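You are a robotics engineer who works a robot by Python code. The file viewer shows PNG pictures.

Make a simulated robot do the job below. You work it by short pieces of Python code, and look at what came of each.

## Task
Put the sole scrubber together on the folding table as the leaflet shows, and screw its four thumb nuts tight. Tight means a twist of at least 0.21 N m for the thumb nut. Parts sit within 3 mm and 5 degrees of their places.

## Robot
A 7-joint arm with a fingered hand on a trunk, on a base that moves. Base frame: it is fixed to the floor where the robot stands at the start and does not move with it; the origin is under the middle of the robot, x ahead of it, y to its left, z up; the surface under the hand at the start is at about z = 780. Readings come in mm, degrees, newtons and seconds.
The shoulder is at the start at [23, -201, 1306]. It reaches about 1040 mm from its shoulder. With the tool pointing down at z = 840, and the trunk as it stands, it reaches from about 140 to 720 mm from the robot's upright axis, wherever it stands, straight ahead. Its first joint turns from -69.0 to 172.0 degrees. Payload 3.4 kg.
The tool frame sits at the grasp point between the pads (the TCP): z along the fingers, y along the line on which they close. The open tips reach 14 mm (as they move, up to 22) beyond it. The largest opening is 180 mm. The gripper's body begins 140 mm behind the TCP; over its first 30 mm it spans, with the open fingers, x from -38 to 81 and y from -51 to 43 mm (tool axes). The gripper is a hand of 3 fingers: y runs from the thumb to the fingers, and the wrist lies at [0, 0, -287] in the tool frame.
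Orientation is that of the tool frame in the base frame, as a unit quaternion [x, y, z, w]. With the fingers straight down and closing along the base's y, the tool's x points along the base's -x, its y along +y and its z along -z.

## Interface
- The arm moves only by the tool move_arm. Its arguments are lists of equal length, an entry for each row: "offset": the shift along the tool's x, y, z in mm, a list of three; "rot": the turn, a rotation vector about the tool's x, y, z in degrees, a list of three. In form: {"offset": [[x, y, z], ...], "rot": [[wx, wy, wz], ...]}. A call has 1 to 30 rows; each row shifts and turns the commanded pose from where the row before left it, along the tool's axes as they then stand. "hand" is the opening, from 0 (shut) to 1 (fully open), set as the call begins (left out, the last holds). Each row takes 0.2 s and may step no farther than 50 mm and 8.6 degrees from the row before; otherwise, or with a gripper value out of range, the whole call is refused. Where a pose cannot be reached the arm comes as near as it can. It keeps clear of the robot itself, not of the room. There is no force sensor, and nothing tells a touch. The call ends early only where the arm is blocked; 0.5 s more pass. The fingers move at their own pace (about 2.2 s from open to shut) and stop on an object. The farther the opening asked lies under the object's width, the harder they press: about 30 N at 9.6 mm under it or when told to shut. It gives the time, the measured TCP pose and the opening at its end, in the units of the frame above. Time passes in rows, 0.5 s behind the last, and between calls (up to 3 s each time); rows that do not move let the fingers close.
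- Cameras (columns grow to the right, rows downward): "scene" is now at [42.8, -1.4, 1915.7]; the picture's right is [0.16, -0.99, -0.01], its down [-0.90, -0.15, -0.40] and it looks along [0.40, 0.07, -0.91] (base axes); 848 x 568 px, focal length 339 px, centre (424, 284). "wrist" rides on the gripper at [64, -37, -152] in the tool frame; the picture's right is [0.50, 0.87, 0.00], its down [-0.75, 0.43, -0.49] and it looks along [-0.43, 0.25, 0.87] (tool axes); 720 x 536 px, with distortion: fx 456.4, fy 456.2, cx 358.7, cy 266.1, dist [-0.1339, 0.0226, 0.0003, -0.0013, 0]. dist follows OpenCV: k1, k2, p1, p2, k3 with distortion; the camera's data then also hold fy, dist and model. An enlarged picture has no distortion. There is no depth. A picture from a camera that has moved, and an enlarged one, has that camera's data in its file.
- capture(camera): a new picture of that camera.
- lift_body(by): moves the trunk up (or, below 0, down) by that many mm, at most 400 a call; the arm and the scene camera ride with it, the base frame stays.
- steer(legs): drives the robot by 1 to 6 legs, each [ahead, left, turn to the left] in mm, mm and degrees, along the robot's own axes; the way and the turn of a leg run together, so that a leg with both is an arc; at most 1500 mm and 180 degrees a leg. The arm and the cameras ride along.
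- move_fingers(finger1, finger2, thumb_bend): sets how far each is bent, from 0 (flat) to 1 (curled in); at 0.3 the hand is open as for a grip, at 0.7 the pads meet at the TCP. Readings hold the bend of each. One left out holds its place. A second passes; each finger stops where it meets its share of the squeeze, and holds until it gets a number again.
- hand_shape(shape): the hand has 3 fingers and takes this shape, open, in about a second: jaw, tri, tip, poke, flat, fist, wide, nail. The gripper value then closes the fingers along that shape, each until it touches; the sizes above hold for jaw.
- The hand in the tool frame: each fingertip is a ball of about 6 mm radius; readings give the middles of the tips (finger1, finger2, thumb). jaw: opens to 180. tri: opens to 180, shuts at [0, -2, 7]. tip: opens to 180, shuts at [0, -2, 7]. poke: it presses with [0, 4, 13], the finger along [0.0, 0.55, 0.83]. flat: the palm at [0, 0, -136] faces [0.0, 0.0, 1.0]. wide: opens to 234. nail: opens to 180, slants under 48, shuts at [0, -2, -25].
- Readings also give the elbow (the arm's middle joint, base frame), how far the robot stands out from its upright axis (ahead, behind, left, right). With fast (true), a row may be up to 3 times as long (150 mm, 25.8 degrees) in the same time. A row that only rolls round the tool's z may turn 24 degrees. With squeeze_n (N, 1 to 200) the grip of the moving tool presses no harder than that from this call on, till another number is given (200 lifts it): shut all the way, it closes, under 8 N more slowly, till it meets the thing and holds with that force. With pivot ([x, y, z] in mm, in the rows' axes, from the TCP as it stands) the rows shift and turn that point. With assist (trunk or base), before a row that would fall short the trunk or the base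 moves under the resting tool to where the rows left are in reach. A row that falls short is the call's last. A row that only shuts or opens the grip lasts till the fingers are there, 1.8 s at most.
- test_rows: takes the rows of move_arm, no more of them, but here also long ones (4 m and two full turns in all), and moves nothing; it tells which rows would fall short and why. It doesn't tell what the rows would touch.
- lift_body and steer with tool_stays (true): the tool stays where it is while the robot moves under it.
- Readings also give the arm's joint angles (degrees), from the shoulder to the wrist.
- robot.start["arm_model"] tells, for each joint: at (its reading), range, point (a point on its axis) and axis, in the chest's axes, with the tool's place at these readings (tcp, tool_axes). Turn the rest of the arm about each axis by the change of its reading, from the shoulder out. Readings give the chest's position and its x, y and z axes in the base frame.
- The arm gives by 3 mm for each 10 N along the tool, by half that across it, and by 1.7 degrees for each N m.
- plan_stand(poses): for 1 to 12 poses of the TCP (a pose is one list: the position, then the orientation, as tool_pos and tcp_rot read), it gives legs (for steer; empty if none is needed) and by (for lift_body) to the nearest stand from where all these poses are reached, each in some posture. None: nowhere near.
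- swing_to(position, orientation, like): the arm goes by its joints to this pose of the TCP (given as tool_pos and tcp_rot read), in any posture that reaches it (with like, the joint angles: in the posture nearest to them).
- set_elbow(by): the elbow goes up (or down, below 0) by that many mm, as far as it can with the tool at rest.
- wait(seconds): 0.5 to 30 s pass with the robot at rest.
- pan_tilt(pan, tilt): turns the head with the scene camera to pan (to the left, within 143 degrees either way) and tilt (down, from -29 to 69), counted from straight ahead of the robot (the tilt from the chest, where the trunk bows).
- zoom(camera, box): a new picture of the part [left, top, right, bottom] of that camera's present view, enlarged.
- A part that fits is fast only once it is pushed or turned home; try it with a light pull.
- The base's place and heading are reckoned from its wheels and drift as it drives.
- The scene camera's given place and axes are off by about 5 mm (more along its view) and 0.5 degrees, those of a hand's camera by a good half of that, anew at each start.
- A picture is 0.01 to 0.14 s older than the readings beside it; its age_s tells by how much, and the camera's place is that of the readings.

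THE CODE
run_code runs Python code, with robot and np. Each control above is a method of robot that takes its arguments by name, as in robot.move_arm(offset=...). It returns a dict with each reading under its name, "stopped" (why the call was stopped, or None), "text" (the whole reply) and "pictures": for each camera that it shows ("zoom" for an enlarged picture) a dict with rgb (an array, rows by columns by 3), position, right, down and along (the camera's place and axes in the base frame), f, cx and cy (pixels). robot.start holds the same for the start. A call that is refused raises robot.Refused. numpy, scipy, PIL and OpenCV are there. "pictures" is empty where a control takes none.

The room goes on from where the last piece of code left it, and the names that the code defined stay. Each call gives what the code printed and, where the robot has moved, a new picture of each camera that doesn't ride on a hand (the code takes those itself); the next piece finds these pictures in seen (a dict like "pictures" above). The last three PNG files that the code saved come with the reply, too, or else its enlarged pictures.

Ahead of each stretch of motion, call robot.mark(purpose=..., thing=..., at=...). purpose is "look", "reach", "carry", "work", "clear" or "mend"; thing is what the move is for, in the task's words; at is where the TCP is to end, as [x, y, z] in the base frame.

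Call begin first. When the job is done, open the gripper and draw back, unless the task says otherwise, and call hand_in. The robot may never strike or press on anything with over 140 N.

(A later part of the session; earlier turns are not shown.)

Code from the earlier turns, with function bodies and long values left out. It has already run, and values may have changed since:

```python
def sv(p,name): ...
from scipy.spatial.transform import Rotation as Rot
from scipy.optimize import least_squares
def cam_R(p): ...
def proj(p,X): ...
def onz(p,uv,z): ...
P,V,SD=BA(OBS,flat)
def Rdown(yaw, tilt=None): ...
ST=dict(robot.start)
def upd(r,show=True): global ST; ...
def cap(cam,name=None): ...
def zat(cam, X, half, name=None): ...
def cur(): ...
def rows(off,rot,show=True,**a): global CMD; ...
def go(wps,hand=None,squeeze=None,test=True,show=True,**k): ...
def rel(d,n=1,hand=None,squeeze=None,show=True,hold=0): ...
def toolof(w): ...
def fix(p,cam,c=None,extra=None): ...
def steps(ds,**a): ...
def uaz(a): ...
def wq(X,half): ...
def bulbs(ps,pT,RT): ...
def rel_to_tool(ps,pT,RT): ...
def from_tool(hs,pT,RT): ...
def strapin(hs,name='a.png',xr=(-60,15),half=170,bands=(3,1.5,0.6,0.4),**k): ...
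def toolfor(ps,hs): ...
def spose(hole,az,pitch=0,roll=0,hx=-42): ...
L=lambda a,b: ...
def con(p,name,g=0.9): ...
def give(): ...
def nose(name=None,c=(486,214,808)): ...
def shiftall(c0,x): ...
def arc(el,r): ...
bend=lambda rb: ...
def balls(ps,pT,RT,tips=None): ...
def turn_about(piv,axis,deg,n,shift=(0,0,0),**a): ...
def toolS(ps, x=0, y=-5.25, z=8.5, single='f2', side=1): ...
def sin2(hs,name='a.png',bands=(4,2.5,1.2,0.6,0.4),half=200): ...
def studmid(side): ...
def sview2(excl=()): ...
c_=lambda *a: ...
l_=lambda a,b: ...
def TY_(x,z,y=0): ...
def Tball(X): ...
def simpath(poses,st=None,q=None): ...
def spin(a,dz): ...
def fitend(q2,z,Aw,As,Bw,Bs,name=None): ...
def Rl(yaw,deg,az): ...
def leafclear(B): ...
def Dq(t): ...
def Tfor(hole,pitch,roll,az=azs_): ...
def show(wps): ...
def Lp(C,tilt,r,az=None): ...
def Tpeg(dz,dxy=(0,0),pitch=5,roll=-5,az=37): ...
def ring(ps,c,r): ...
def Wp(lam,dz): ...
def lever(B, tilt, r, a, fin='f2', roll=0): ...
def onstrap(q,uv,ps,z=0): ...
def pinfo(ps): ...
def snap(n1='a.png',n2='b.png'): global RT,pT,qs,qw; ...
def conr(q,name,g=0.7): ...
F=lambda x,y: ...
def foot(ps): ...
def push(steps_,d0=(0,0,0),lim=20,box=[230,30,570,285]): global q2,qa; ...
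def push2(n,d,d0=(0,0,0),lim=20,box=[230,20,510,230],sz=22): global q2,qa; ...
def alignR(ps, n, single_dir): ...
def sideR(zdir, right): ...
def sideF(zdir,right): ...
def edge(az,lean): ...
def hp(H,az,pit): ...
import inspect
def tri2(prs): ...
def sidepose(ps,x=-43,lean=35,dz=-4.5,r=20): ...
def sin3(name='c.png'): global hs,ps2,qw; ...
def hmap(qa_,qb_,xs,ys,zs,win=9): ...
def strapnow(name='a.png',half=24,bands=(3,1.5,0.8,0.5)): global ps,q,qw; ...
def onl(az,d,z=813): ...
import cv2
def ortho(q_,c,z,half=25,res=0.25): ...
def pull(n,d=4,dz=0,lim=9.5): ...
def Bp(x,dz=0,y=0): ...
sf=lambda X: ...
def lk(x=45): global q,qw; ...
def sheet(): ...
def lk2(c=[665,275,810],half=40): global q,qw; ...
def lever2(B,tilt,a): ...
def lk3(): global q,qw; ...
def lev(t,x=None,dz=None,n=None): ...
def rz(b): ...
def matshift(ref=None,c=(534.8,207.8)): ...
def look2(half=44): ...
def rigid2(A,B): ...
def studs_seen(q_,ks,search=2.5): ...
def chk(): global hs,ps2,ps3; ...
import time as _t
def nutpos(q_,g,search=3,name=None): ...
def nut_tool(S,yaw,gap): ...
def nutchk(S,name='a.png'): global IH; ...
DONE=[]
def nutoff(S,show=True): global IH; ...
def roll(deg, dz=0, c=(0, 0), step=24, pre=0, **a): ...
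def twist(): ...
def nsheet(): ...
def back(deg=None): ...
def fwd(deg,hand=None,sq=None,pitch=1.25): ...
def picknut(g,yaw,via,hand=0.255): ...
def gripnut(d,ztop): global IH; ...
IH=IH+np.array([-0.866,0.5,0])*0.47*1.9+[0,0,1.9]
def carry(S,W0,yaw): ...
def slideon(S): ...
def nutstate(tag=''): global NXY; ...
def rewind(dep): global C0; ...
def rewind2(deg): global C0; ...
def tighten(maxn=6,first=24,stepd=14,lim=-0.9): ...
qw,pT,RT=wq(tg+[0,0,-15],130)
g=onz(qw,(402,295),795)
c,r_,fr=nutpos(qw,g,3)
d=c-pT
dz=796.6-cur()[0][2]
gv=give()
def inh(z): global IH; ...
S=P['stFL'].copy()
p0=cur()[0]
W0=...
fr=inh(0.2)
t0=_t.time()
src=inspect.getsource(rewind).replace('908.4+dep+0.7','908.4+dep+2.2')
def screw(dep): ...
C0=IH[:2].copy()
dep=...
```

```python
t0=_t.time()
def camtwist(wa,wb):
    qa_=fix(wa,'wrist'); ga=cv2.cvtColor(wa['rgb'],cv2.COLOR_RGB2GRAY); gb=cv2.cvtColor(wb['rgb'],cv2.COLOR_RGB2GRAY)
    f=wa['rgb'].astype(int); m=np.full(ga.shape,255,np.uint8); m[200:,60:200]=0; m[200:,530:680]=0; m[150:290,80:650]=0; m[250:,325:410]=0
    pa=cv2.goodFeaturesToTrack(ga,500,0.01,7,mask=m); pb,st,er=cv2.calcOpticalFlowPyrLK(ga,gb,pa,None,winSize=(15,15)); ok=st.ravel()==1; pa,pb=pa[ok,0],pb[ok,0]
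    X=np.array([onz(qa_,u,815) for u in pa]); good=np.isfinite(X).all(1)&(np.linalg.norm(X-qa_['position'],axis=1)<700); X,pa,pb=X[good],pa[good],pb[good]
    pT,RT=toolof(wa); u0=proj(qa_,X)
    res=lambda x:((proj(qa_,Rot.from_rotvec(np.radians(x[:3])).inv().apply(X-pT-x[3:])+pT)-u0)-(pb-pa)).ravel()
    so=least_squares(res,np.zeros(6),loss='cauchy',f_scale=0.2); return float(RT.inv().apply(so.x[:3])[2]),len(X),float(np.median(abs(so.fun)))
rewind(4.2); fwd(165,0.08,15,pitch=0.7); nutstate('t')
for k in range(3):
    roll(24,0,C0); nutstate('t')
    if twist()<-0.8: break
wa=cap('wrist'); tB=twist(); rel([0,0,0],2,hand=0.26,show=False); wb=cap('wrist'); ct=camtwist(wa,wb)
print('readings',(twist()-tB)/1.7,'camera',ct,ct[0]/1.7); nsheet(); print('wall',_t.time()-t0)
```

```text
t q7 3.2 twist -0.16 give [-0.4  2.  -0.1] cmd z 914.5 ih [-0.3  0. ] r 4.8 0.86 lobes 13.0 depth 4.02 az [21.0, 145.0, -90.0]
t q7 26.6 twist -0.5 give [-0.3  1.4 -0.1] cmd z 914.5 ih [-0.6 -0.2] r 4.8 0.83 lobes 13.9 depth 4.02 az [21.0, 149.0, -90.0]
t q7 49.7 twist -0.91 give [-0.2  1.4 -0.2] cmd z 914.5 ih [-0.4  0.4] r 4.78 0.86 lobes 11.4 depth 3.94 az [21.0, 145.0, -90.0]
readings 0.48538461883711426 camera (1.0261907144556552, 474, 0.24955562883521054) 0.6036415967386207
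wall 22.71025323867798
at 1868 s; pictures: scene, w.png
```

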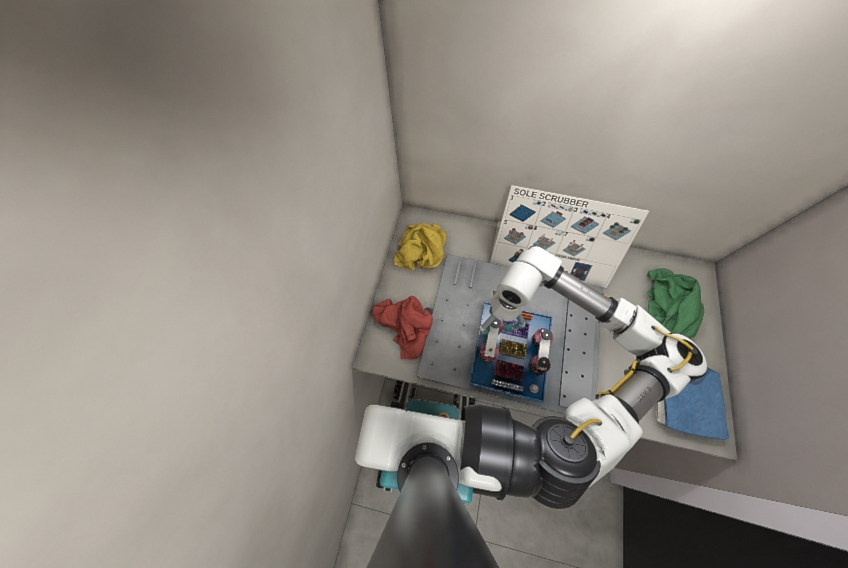

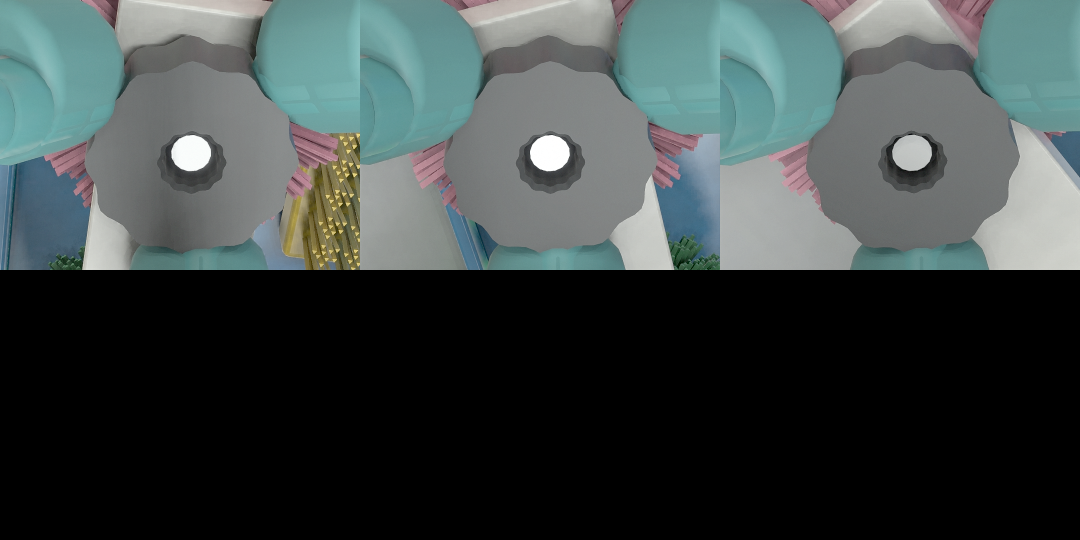

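```python
t0=_t.time(); DONE.append('stFL')
robot.mark(purpose='mend',thing='grey mat pushed back to its place',at=[630,265,795])
RP=Rl(162,22,72); E0=np.array([622,238.5,0])
steps([[0,0,14],[0,0,24]],show=False)
W=[(np.array([560,150,955.]),Rl(135,6,72)),(E0+uaz(72)*36+[0,0,860],RP),(E0+uaz(72)*34+[0,0,815],RP)]
simpath(W+[(E0+uaz(72)*18+[0,0,793],RP),(E0-uaz(72)*75+[0,0,793],RP)])
go(W,v=36,w=7,blend=25,hand=0.0,squeeze=200)
q=fix(zat('scene',[610,250,795],30),'scene'); con(q,'a.png',0.7); qw,pT,RT=wq([600,250,795],200); con(qw,'b.png',0.7); print('wall',_t.time()-t0)
```

```text
[560. 150. 955.] (135.0, [-5.71, 1.85, 0.0]) [  70.   30.  -73.  107. -106.  107.   29.] 0.0 {'right': (490, 'elbow'), 'left': (229, 'wrist'), 'far': (290, 'wrist'), 'table': (291, 'hand')}
[633. 273. 860.] (162.0, [-20.92, 6.8, 0.0]) [  72.   -3.  -86.   59. -112.  106.  -10.] 0.0 {'right': (660, 'upper'), 'left': (26, 'wrist'), 'far': (209, 'wrist'), 'table': (185, 'hand')}
[633. 271. 815.] (162.0, [-20.92, 6.8, 0.0]) [  69.   -4.  -88.   56. -115.  102.  -11.] 0.1 {'right': (661, 'upper'), 'left': (28, 'wrist'), 'far': (210, 'wrist'), 'table': (140, 'hand')}
[628. 256. 793.] (162.0, [-20.92, 6.8, 0.0]) [  67.   -2.  -89.   57. -115.  100.  -11.] 0.0 {'right': (657, 'upper'), 'left': (44, 'wrist'), 'far': (214, 'wrist'), 'table': (118, 'hand')}
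[599. 167. 793.] (162.0, [-20.92, 6.8, 0.0]) [  66.   13.  -90.   76. -115.  101.   -7.] 0.0 {'right': (599, 'elbow'), 'left': (134, 'wrist'), 'far': (235, 'wrist'), 'table': (118, 'hand')}
t 1872.4 stop None pos [631.5, 272.6, 815.4] yaw/tilt (162.3, [-21.11, 6.79, 0.0]) gap 0.2 bend [0.77, 0.79, 0.74] 
  tips [[-8.8, -18.6, -1.5], [25.9, -1.5, -4.1], [0.0, 14.4, 0.3]] 
  q [72.7, -4.6, -96.0, 55.1, -106.4, 98.0, -9.5] elb [534.7, 59.2, 1178.1] base [146.3, 194.7, 0.2] chest [156.1, 192.3, 1299.5]
  cmd [632.51 270.84 815.  ] (162.0, [-20.92, 6.8, 0.0]) meas-cmd [-1.01  1.76  0.4 ] [-0.15  0.1   0.29]
wall 9.875965356826782
at 1874 s; pictures: scene, a.png, b.png
```

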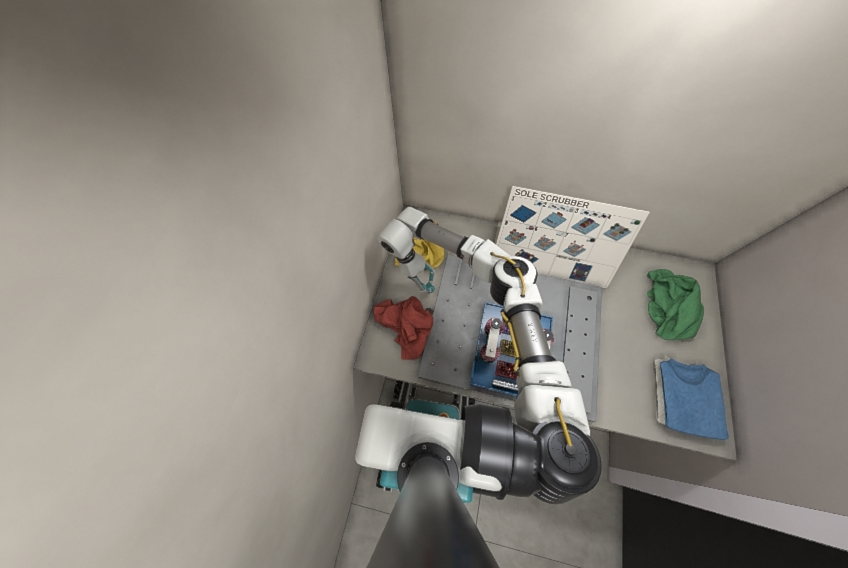

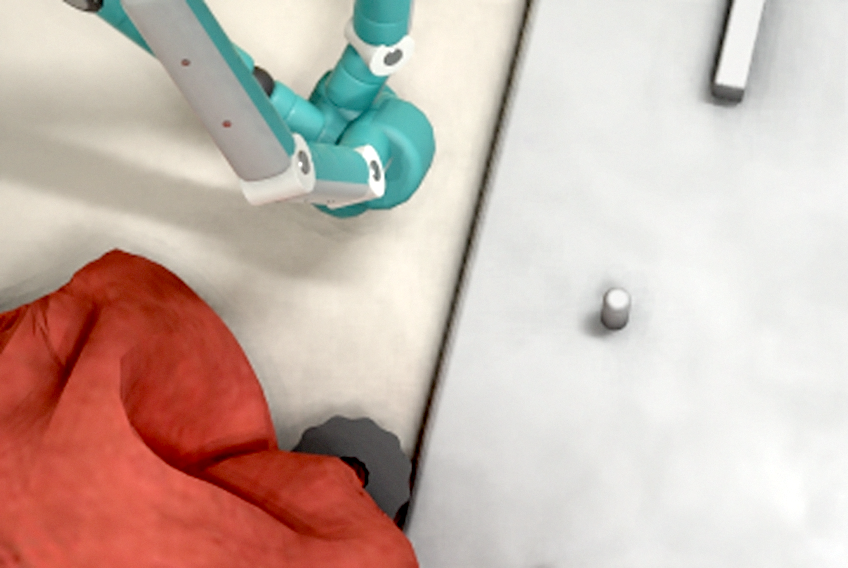

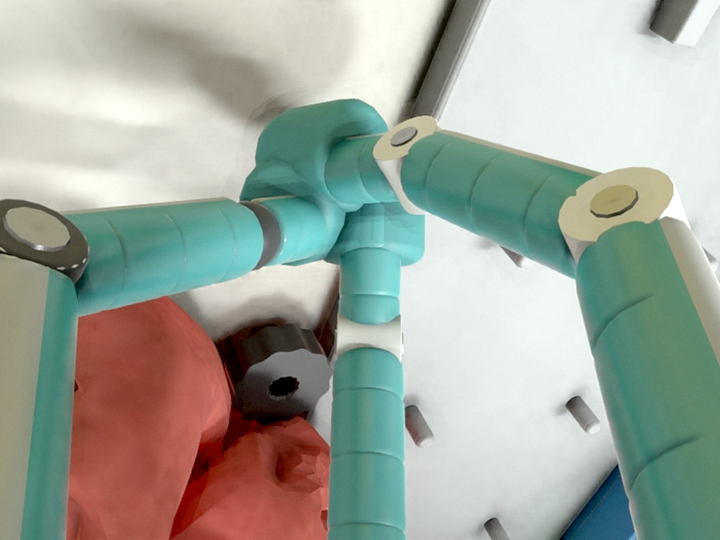

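```python
t0=_t.time()
r=robot.move_fingers(finger1=0.71,finger2=0.71,thumb_bend=0.715); upd(r,False); print(ST['fingertips'])
RP=Rl(162,19,72); u72=uaz(72)
go([(E0+u72*27+[0,0,797],RP),(E0+u72*21+[0,0,792.5],RP)],v=10,w=4,blend=4,show=False); print(give())
def pegnow():
    q_=fix(zat('scene',[560,130,800],40),'scene'); return q_
MREF=matshift()
def pushm(n,d=6,dz=0):
    for k in range(n):
        rel(-u72*d+[0,0,dz],1,show=False); gv=give(); ms=matshift(MREF)
        print(cur()[0].round(0),'along',(gv@u72).round(1),gv.round(1),ST['bend'],ST['fingertips'],'mat',ms)
        if np.linalg.norm(ms[0])>4 or gv@u72>12 or gv[2]>6: break
    q=fix(zat('scene',cur()[0],30),'scene'); con(q,'a.png',0.7); qw,pT,RT=wq(cur()[0],160); con(qw,'b.png',0.7)
pushm(5); print('wall',_t.time()-t0)
```

```text
[[2.5, -12.8, 2.0], [15.5, 3.1, 0.4], [0.2, 4.9, 3.1]]
[-1.19  4.03  0.3 ]
[627. 253. 792.] along 1.9 [-1.9  2.6  2.1] [0.73, 0.75, 0.73] [[1.0, -11.9, 1.0], [15.2, 2.6, 0.3], [0.2, 4.9, 3.1]] mat (array([0., 0.]), 0.99)
[625. 247. 792.] along 3.9 [-0.2  4.1  1.3] [0.73, 0.76, 0.73] [[1.8, -13.2, 2.2], [15.2, 2.6, 0.3], [0.2, 4.9, 3.1]] mat (array([0. , 0.2]), 0.99)
[623. 241. 792.] along 7.2 [0.3 7.4 2.7] [0.74, 0.76, 0.73] [[2.2, -14.8, 1.7], [14.0, -1.6, 0.1], [-0.5, 1.8, 3.3]] mat (array([0., 0.]), 0.99)
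[621. 236. 792.] along 10.5 [ 0.9 10.8  2. ] [0.74, 0.76, 0.73] [[1.4, -17.9, 2.3], [14.5, -3.6, -0.8], [0.4, -0.6, 5.4]] mat (array([0., 0.]), 0.99)
[619. 230. 792.] along 8.6 [0.6 8.9 3.9] [0.74, 0.76, 0.73] [[1.4, -17.9, 2.3], [14.5, -3.6, -0.8], [0.4, -0.6, 5.4]] mat (array([-2.5, -7.2]), 0.98)
wall 29.809864282608032
at 1882 s; pictures: scene, a.png, b.png
```

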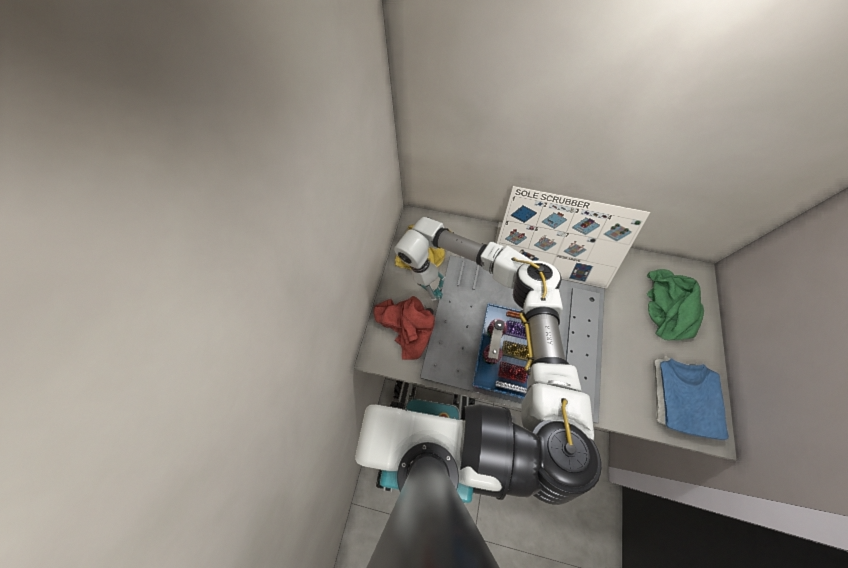

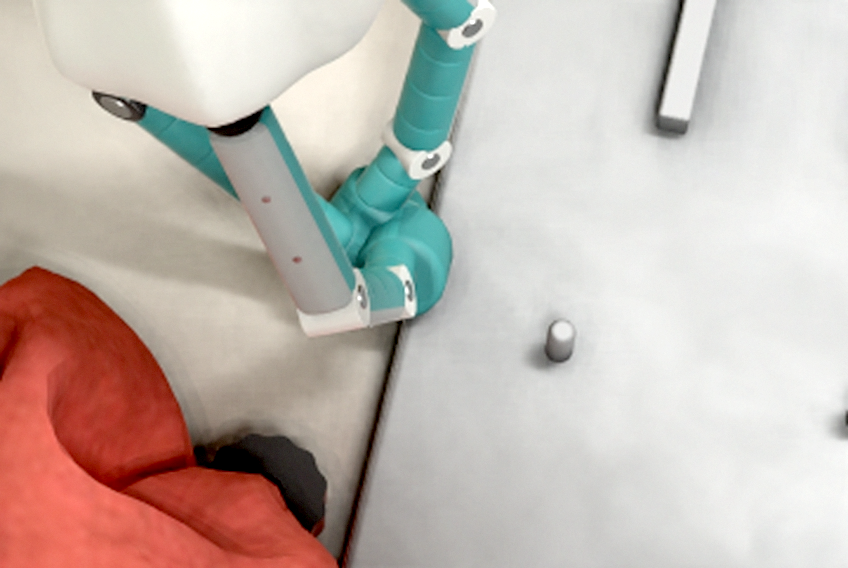

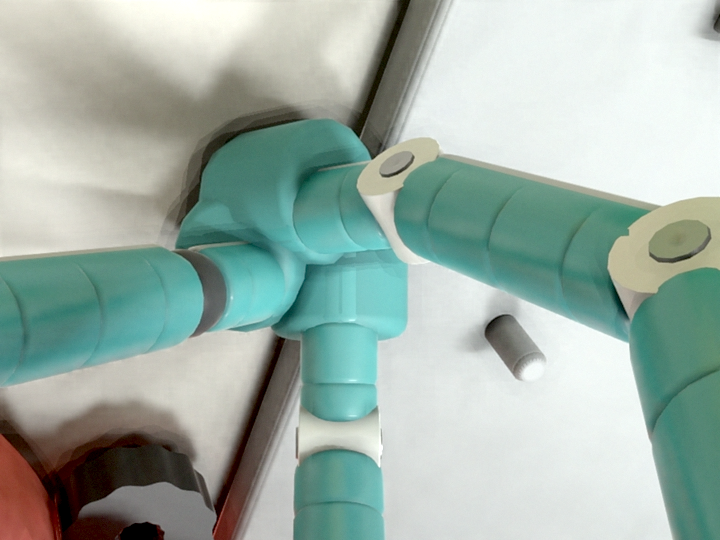

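```python
t0=_t.time()
rel(-uaz(74)*70,14)
q=fix(zat('scene',[540,60,800],60),'scene'); con(q,'a.png',0.7)
for k,X in [('p20',[600,132,803.5]),('p10',[523,141,803.5]),('stNL',[418,-15,908.4]),('stFR',[486.5,-178,908.4])]: print(k,proj(q,X).round(0))
print('wall',_t.time()-t0)
```

```text
t 1885.1 stop None pos [601.6, 173.1, 796.5] yaw/tilt (162.64, [-17.8, 5.39, 0.0]) gap 2.0 bend [0.74, 0.76, 0.72] 
  tips [[3.3, -17.9, 1.2], [14.4, -4.7, -0.5], [-0.1, -2.2, 4.7]] 
  q [72.2, 14.3, -97.8, 78.9, -107.6, 93.2, -4.0] elb [531.8, -68.9, 1174.2] base [146.3, 194.7, 0.2] chest [155.3, 195.7, 1299.8]
  cmd [599.92 162.65 792.5 ] (162.0, [-18.07, 5.87, 0.0]) meas-cmd [ 1.68 10.45  4.  ] [ 0.34 -0.27  0.67]
p20 [291. 142.]
p10 [253. 288.]
stNL [617. 519.]
stFR [1015.  423.]
wall 17.582114934921265
at 1885 s; pictures: scene, a.png
```

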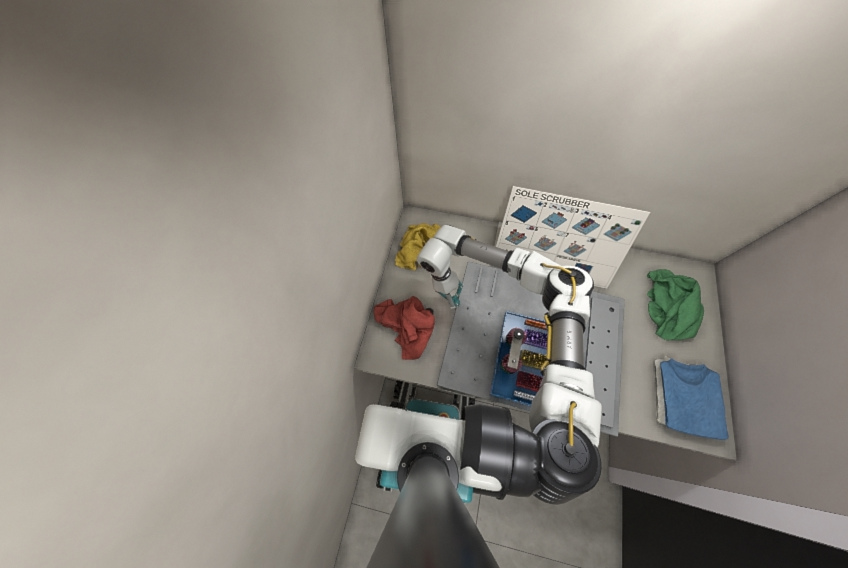

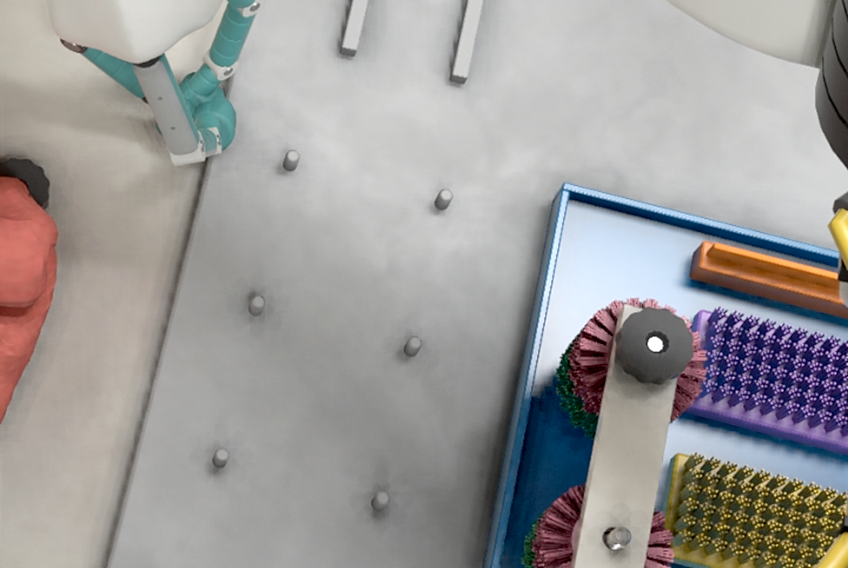

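```python
t0=_t.time()
robot.mark(purpose='reach',thing='thumb nut',at=[563,259,797])
steps([u72*9,u72*9,u72*8+[0,0,6],[0,0,16]],show=False)
go([(np.array([595,225,850.]),Rl(150,8,72)),(np.array([585,252,862.]),Rdown(135))],v=20,w=6,hand=0.28,squeeze=15,blend=12)
qw,pT,RT=wq([563,259,795],110); con(qw,'b.png',0.6); q=fix(zat('scene',[563,259,795],22),'scene'); con(q,'a.png',0.7); print('wall', _t.time()-t0)
```

```text
t 1888.6 stop None pos [584.8, 254.3, 862.8] yaw/tilt (135.08, [0.15, 0.06, 0.0]) gap 50.8 bend [0.59, 0.59, 0.59] 
  tips [[26.9, 16.3, 6.4], [-26.8, 15.6, 7.5], [-0.7, -32.3, 7.2]] 
  q [71.8, 18.3, -88.0, 93.5, -108.4, 87.3, 30.5] elb [526.2, -97.6, 1176.9] base [146.3, 194.8, 0.2] chest [153.9, 191.2, 1299.0]
  cmd [585. 252. 862.] (135.0, [0.0, 0.0, 0.0]) meas-cmd [-0.2  2.3  0.8] [0.15 0.06 0.08]
wall 8.747291326522827
at 1889 s; pictures: scene, b.png, a.png
```

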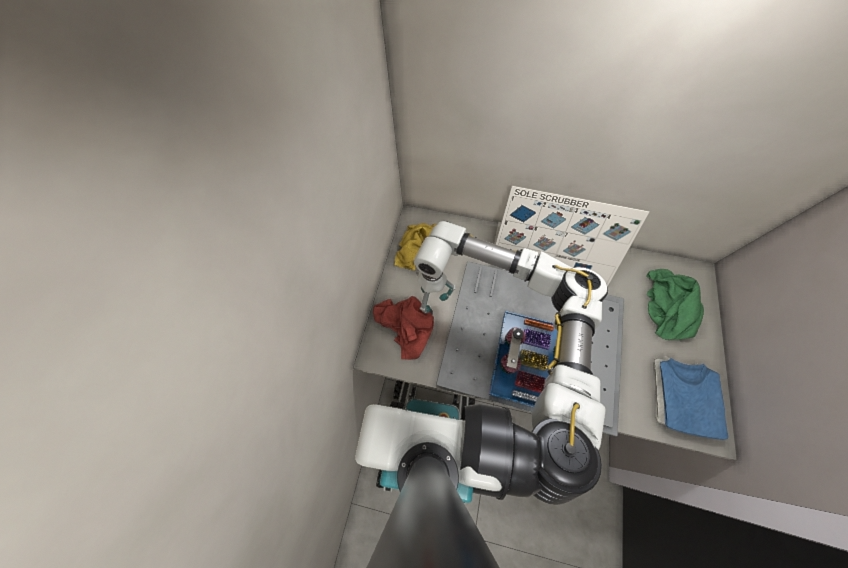

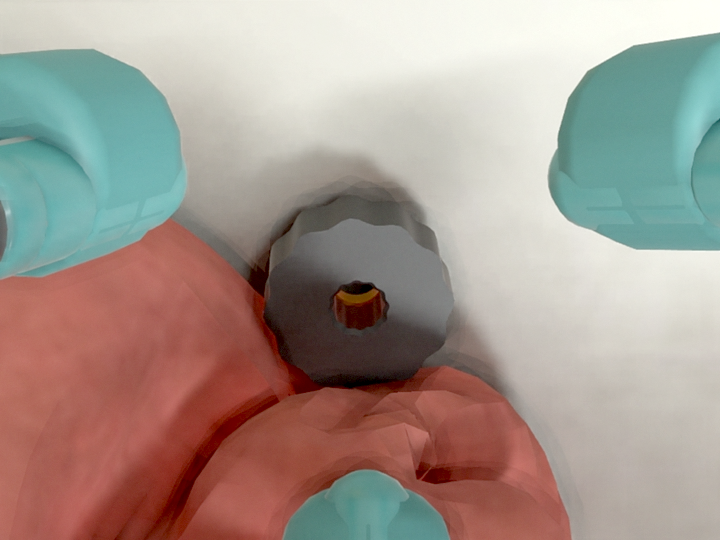

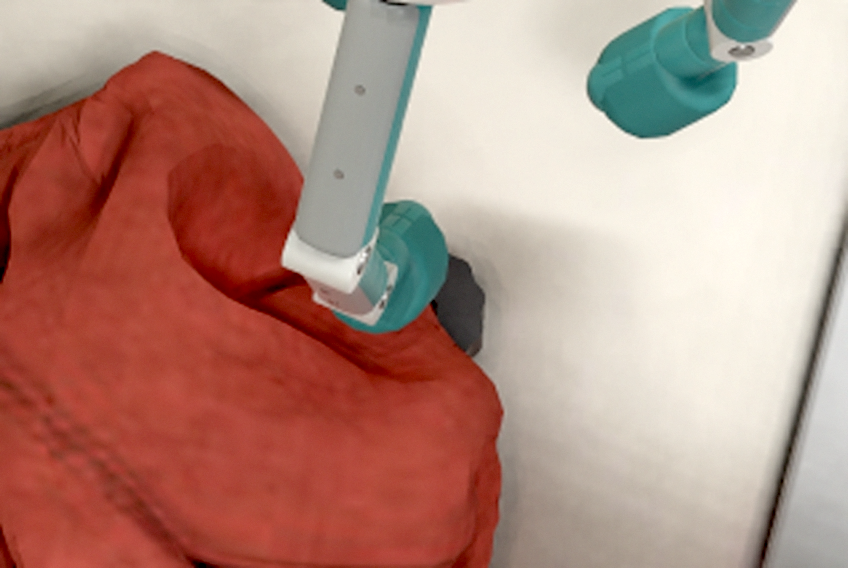

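```python
t0=_t.time()
g=onz(qw,(358,305),795); c,r_,fr=nutpos(qw,g,2.5); N4=c+(cur()[0]-pT)*[1,1,0]; print(c,r_,fr,N4)
RN=Rl(225,30,315); B=N4+uaz(315)*4.5; B[2]=789.3; tp=B-RN.apply([0,12,7])
W=[(tp+uaz(315)*22+[0,0,55],Rl(200,22,315)),(tp+uaz(315)*14+[0,0,18],RN),(tp+uaz(315)*3+[0,0,2],RN),(tp,RN)]
simpath(W)
r=robot.move_fingers(finger1=0.593,finger2=0.593,thumb_bend=0.33); upd(r,False)
go(W,v=16,w=7.5,blend=8)
qw,pT,RT=wq(N4,130); con(qw,'b.png',0.6); q=fix(zat('scene',N4,24),'scene'); con(q,'a.png',0.7)
c,r_,fr=nutpos(qw,N4,4); print(c,r_,fr,[ (pT+RT.apply(np.array(t))-c).round(1) for t in ST['fingertips']]); print('wall',_t.time()-t0)
```

```text
[557.36 260.2  795.  ] 4.530163816850471 0.875 [558.38 258.45 795.  ]
[572. 245. 856.] (-160.0, [15.56, 15.56, 0.0]) [ 66.  28. -85.  87. -89.  77. -54.] 0.1 {'right': (504, 'elbow'), 'left': (162, 'cam'), 'far': (222, 'wrist'), 'table': (181, 'hand')}
[567. 250. 819.] (-135.0, [21.21, 21.21, 0.0]) [ 60.  28. -83.  80. -84.  75. -89.] 0.0 {'right': (505, 'elbow'), 'left': (159, 'cam'), 'far': (210, 'wrist'), 'table': (134, 'hand')}
[559. 258. 803.] (-135.0, [21.21, 21.21, 0.0]) [ 59.  27. -84.  79. -85.  74. -89.] 0.0 {'right': (511, 'elbow'), 'left': (151, 'cam'), 'far': (218, 'wrist'), 'table': (118, 'hand')}
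[557. 260. 801.] (-135.0, [21.21, 21.21, 0.0]) [ 59.  26. -84.  79. -86.  73. -88.] 0.0 {'right': (512, 'elbow'), 'left': (149, 'cam'), 'far': (220, 'wrist'), 'table': (116, 'hand')}
t 1894.0 stop None pos [556.5, 261.2, 801.7] yaw/tilt (-134.88, [20.95, 21.12, 0.0]) gap 93.0 bend [0.59, 0.59, 0.33] 
  tips [[27.7, 15.7, 7.2], [-27.1, 15.0, 7.2], [0.6, -90.4, 7.9]] 
  q [58.9, 25.6, -83.8, 79.7, -86.8, 73.8, -86.9] elb [478.6, -143.2, 1112.9] base [146.3, 194.8, 0.2] chest [154.7, 189.4, 1300.3]
  cmd [556.69 260.15 801.36] (-135.0, [21.21, 21.21, 0.0]) meas-cmd [-0.19  1.05  0.34] [-0.22 -0.14  0.14]
Traceback (most recent call last):
  File "code758", line 8, in <module>
    qw,pT,RT=wq(N4,130); con(qw,'b.png',0.6); q=fix(zat('scene',N4,24),'scene'); con(q,'a.png',0.7)
             ~~^^^^^^^^
  File "code347", line 12, in wq
    w_=cap('wrist'); pT,RT=toolof(w_); zw=zat('wrist',X,half); q_=fix(zw,'wrist'); return q_,np.array(zw['position'])-RT.apply(PN),RT
                           ~~~~~~^^^^
  File "code22", line 4, in toolof
    R=Rot.from_matrix(cam_R(w).T@RN); return np.array(w['position'])-R.apply(PN),R
                      ~~~~~~~~~~^~~
ValueError: matmul: Input operand 1 does not have enough dimensions (has 0, gufunc core with signature (n?,k),(k,m?)->(n?,m?) requires 1)
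at 1894 s; pictures: scene
```

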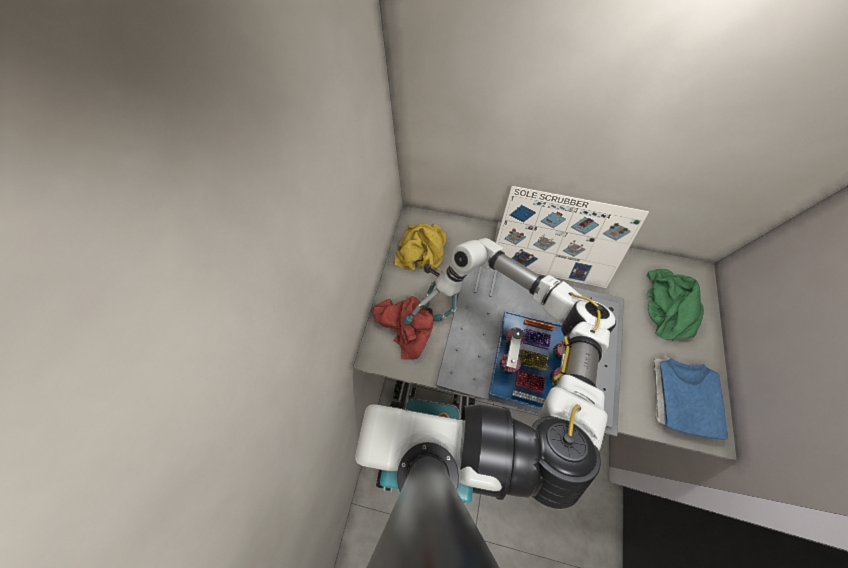

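```python
RLEAN=RN
def rn_of(w,quat): return cam_R(w)@Rot.from_quat(quat).as_matrix()
w_=robot.capture(camera='wrist'); cands=[rn_of(w_['pictures']['wrist'],w_.get('tcp_rot',ST['tcp_rot']))]
if 'wrist' in robot.start['pictures']: cands.append(rn_of(robot.start['pictures']['wrist'],robot.start['tcp_rot']))
for c_m in cands: print(np.array2string(c_m,precision=5))
RN=cands[-1]; U_,_,Vt_=np.linalg.svd(RN); RN=U_@Vt_
print(toolof(w_['pictures']['wrist'])[0],ST['tool_pos'],np.degrees((toolof(w_['pictures']['wrist'])[1]*Rot.from_quat(ST['tcp_rot']).inv()).as_rotvec()))
qw,pT,RT=wq(N4,130); con(qw,'b.png',0.6); q=fix(zat('scene',N4,24),'scene'); con(q,'a.png',0.7)
c,r_,fr=nutpos(qw,N4,4); print(c,r_,fr,[ (pT+RT.apply(np.array(t))-c).round(1) for t in ST['fingertips']])
```

```text
[[ 0.50028  0.86586 -0.00008]
 [-0.75417  0.4357  -0.49132]
 [-0.42538  0.24586  0.87098]]
[[ 0.50017  0.86593 -0.00069]
 [-0.75444  0.43537 -0.4912 ]
 [-0.42504  0.2462   0.87105]]
[556.21 259.6  801.77] [556.5, 261.2, 801.7] [0.01 0.03 0.02]
[556.91 259.53 795.  ] 4.712364446620709 0.8888888888888888 [array([26. , 12.6, -7.3]), array([-13.1, -25.8,  -6.9]), array([-58.7,  58.6,  44.8])]
at 1894 s; pictures: b.png, a.png
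```

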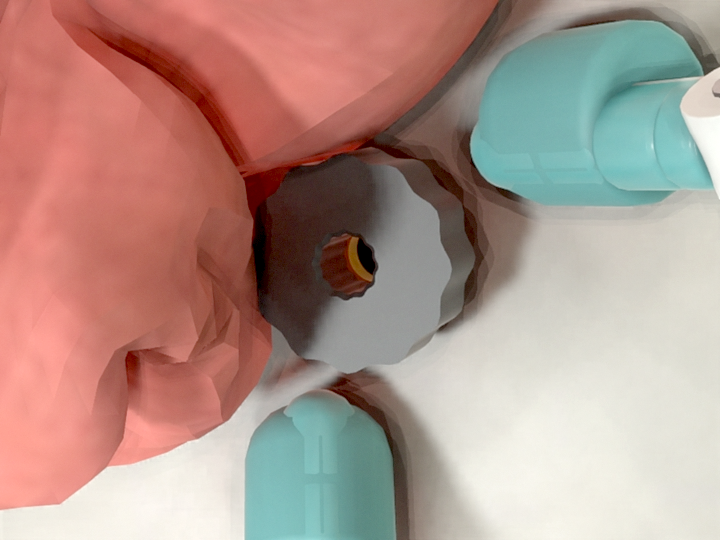

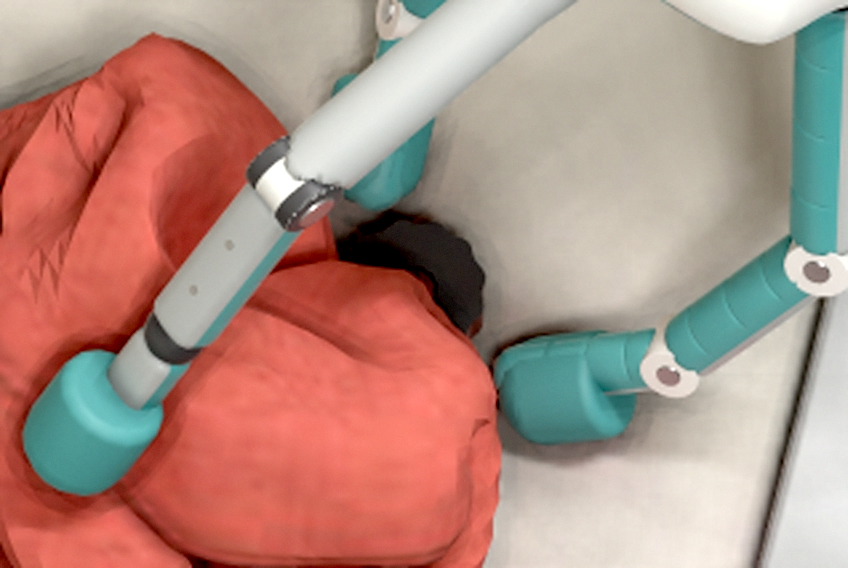

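```python
t0=_t.time()
rel(uaz(135)*3.2,1,show=False,squeeze=12)
r=robot.move_fingers(finger1=0.645,finger2=0.645); upd(r,True)
qw,pT,RT=wq(N4,130); con(qw,'a.png',0.6)
robot.mark(purpose='carry',thing='thumb nut out from under the shirt',at=[598,236,801])
v=uaz(325); steps([v*4+[0,0,1],v*9+[0,0,2],v*12+[0,0,1],v*12,v*8+[0,0,-2],v*2+[0,0,-2]])
qw,pT,RT=wq(N4+v*47,130); con(qw,'b.png',0.6); c,r_,fr=nutpos(qw,N4+v*45,7); print(c,r_,fr); print('wall',_t.time()-t0)
```

```text
t 1895.6 stop None pos [553.8, 262.8, 802.5] yaw/tilt (-134.88, [20.95, 21.12, 0.0]) gap 91.0 bend [0.6, 0.6, 0.33] 
  tips [[26.4, 14.1, 8.4], [-25.0, 12.2, 9.7], [0.6, -90.4, 7.9]] 
  q [58.8, 25.5, -83.9, 80.1, -86.9, 73.6, -86.5] elb [483.5, -141.8, 1112.3] base [146.3, 194.8, 0.2] chest [154.4, 189.4, 1300.3]
t 1897.4 stop None pos [592.1, 237.2, 803.8] yaw/tilt (-134.94, [21.09, 21.18, 0.0]) gap 90.5 bend [0.6, 0.6, 0.33] 
  tips [[26.9, 12.1, 9.7], [-25.3, 10.7, 10.7], [0.6, -90.4, 7.9]] 
  q [59.9, 25.8, -82.6, 73.7, -84.6, 76.1, -93.2] elb [484.5, -147.1, 1120.1] base [146.3, 194.8, 0.2] chest [154.6, 189.4, 1300.3]
  cmd [592.93 235.45 801.36] (-135.0, [21.21, 21.21, 0.0]) meas-cmd [-0.83  1.75  2.44] [-0.1  -0.06  0.06]
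[588.3 229.8 795. ] 5.01148309186276 0.9444444444444444
wall 30.69943141937256
at 1897 s; pictures: scene, a.png, b.png
```

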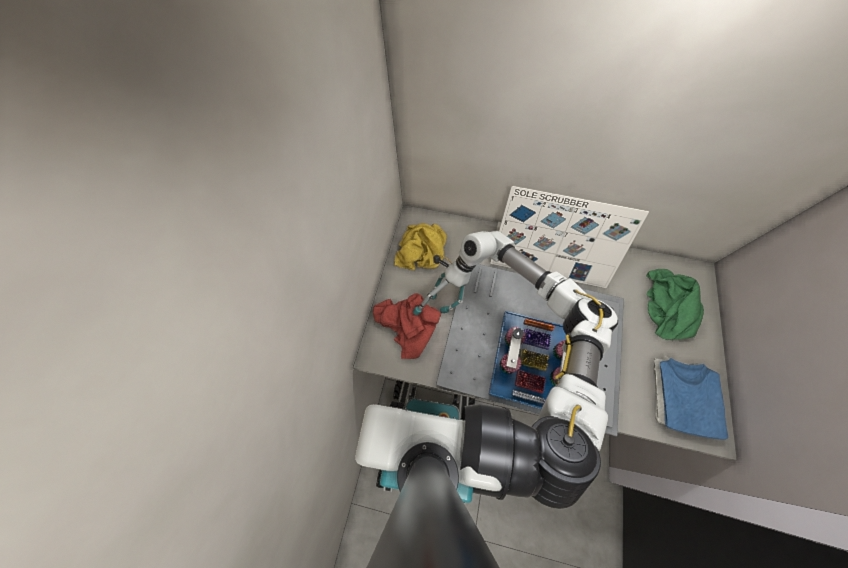

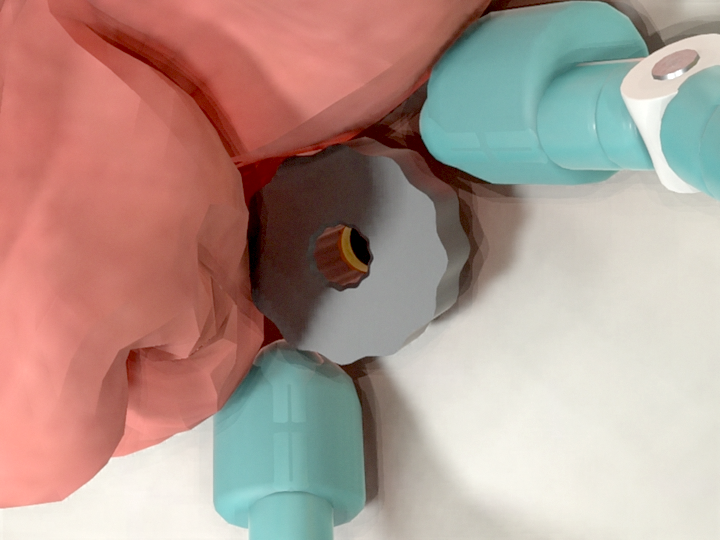

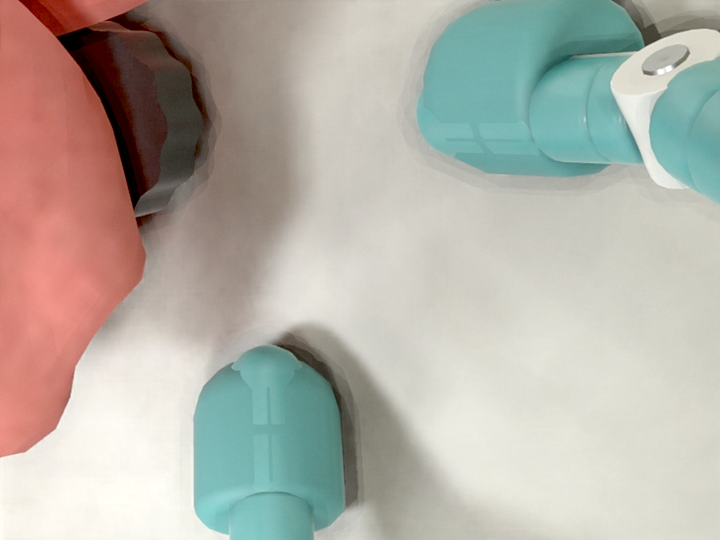

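```python
t0=_t.time()
robot.mark(purpose='mend',thing='thumb nut under the red shirt',at=[555,262,804])
r=robot.move_fingers(finger1=0.585,finger2=0.585); upd(r,False); print(ST['bend'])
steps([-v*4+[0,0,2.5],-v*10,-v*12,-v*10,-v*4],show=False)
r=robot.move_fingers(thumb_bend=0.22); upd(r,True)
qw,pT,RT=wq(N4,150); con(qw,'b.png',0.6); q=fix(zat('scene',N4+[-30,20,0],34),'scene'); con(q,'a.png',0.7)
c,r_,fr=nutpos(qw,N4,4); print(c,r_,fr,[ (pT+RT.apply(np.array(t))-c).round(1) for t in ST['fingertips']],give()); print('wall', _t.time()-t0)
```

```text
[0.58, 0.57, 0.33]
t 1901.1 stop None pos [560.4, 260.2, 804.0] yaw/tilt (-134.83, [21.07, 21.19, 0.0]) gap 112.9 bend [0.58, 0.58, 0.22] 
  tips [[29.4, 16.7, 7.9], [-29.4, 17.5, 7.5], [0.4, -107.9, 3.0]] 
  q [59.0, 25.5, -83.5, 79.3, -86.6, 74.2, -87.2] elb [483.9, -141.2, 1116.0] base [146.3, 194.8, 0.2] chest [154.9, 189.5, 1300.3]
[554.46 261.27 795.  ] 5.15548289211556 0.9305555555555556 [array([31.1, 13.1, -6.6]), array([ -9.8, -29.2,  -6.5]), array([-64.1,  67.3,  59.6])] [0.24 1.81 0.14]
wall 26.083545923233032
at 1901 s; pictures: scene, b.png, a.png
```

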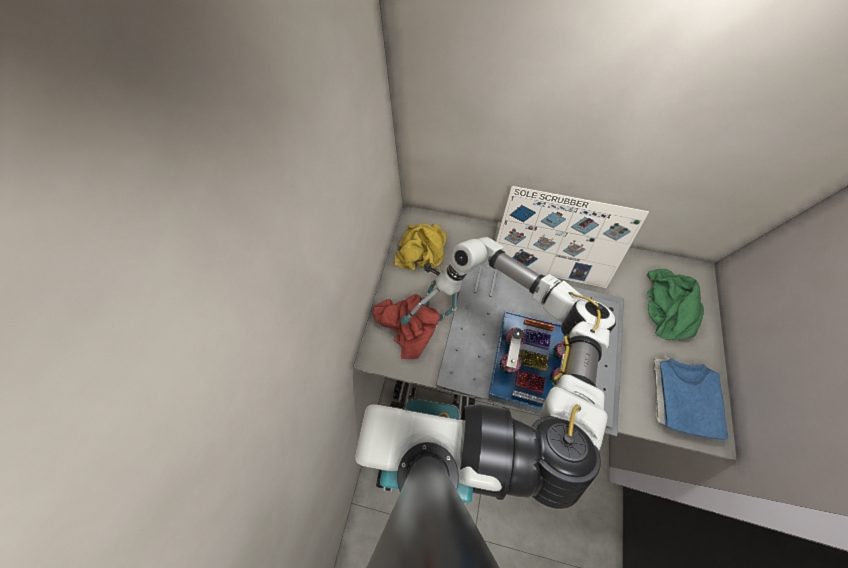

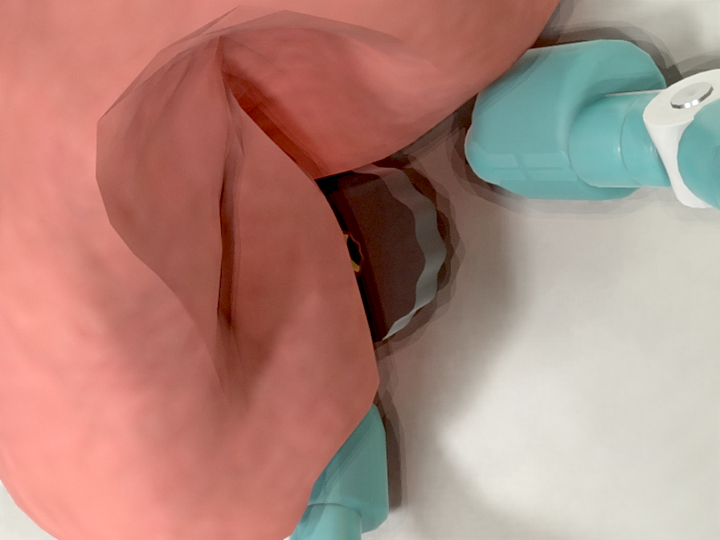

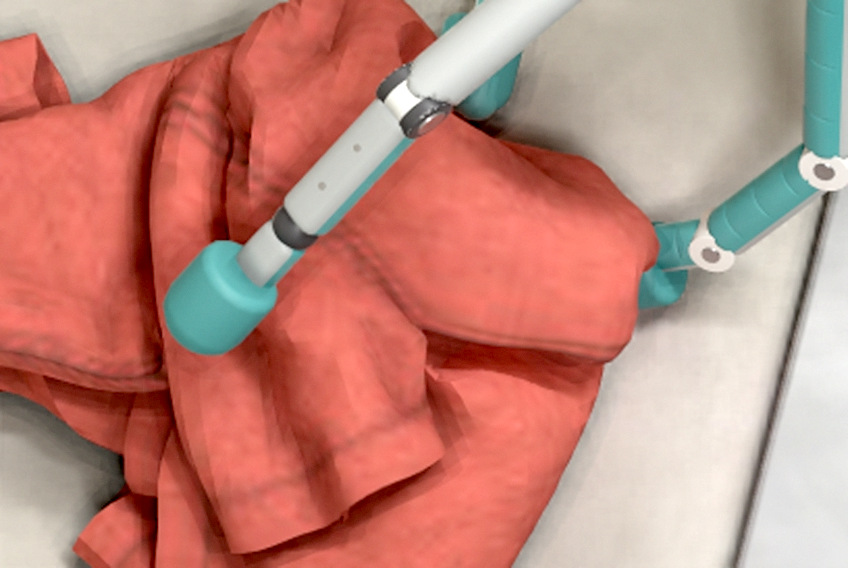

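```python
print(cur())
print(CMD)
w=cap('wrist'); sv(w,'w.png') if False else None
from PIL import Image
Image.fromarray(w['rgb']).save('w.png')
z=zat('scene',np.array([557,260,790.]),60)
Image.fromarray(z['rgb']).save('z.png')
```

```text
(array([560.16, 258.39, 803.86]), Rotation.from_matrix(array([[ 0.71,  0.61, -0.35],
                            [ 0.71, -0.61,  0.35],
                            [ 0.  , -0.5 , -0.87]])))
(array([560.16, 258.39, 803.86]), Rotation.from_matrix(array([[ 0.71,  0.61, -0.35],
                            [ 0.71, -0.61,  0.35],
                            [ 0.  , -0.5 , -0.87]])))
at 1901 s; pictures: w.png, z.png
```

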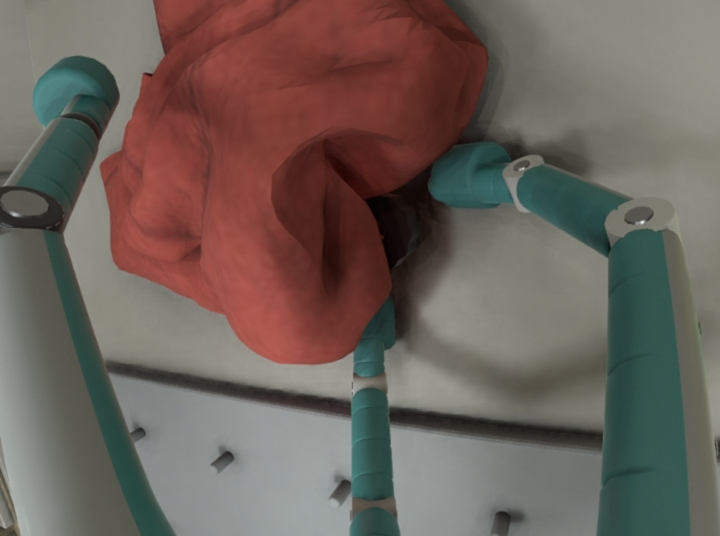

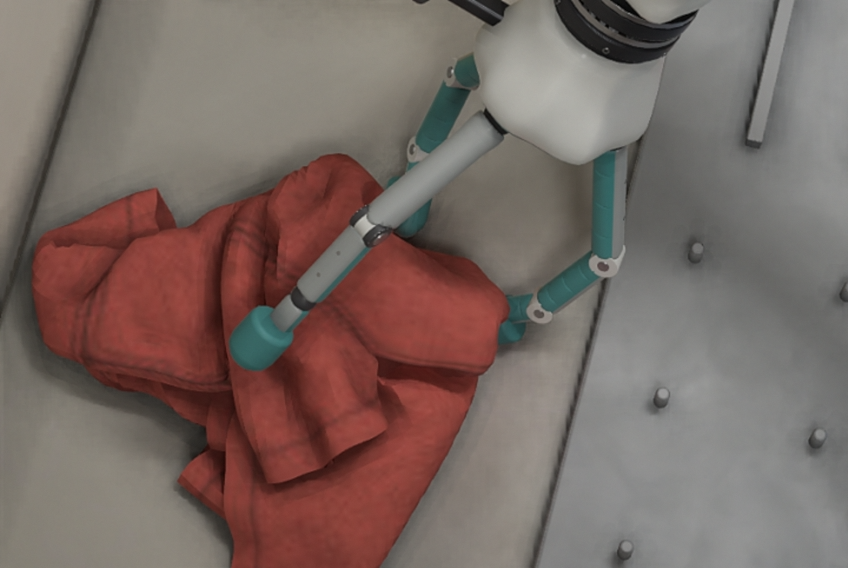

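```python
robot.mark(purpose='mend',thing='fourth thumb nut (draw it out from under the red shirt)',at=[555.6,263,804.3])
rel([-4.6,4.6,0.4],1)
r=robot.move_fingers(finger1=0.65,finger2=0.65)
print(r['text'][:900])
w=cap('wrist'); Image.fromarray(w['rgb']).save('w.png')
z=robot.zoom(camera='wrist',box=[310,140,490,340])['pictures']['zoom']
a=z['rgb'].astype(float); Image.fromarray((255*(a/255)**0.55).astype(np.uint8)).save('z.png')
```

```text
t 1901.7 stop None pos [553.6, 264.9, 803.5] yaw/tilt (-134.83, [21.07, 21.19, 0.0]) gap 112.8 bend [0.58, 0.58, 0.21] 
  tips [[29.4, 16.7, 7.9], [-29.4, 17.5, 7.5], [0.4, -107.9, 3.0]] 
  q [58.9, 25.3, -83.7, 80.1, -87.0, 73.9, -86.2] elb [480.8, -141.1, 1113.0] base [146.3, 194.8, 0.2] chest [154.8, 189.6, 1300.3]
  cmd [555.56 262.99 804.26] (-135.0, [21.21, 21.21, 0.0]) meas-cmd [-1.96  1.91 -0.76] [-0.09 -0.08  0.17]
time: 1903.1
tool_pos: [553.8, 264.9, 803.7]
tcp_rot: [0.892, 0.371, -0.099, -0.238]
finger_gap: 103.6
shape: fingers
bend: [0.64, 0.61, 0.21]
fingertips: [[16.2, 9.1, 8.0], [-24.3, 10.2, 8.8], [0.4, -107.9, 3.0]]
joint angles: [58.9, 25.3, -83.7, 80.1, -87.0, 73.9, -86.2]
elbow: [480.8, -141.1, 1113.0]
trunk travel left (down, up): [-404.0, 139.0]
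robot x, y, heading: [146.3, 194.8, 0.2]
stands out: [613.0, 283.0, 269.0, 416.0]
chest position: [154.9, 189.6, 1300.3]
chest axes: [[0.9999, 0.0054, -0.0163], [-0.0053, 1.0, 0.003], [0.0163, -0.0029, 0.9999]]
head pan, tilt: [9.5, 66.2]
at 1904 s; pictures: scene, w.png, z.png
```

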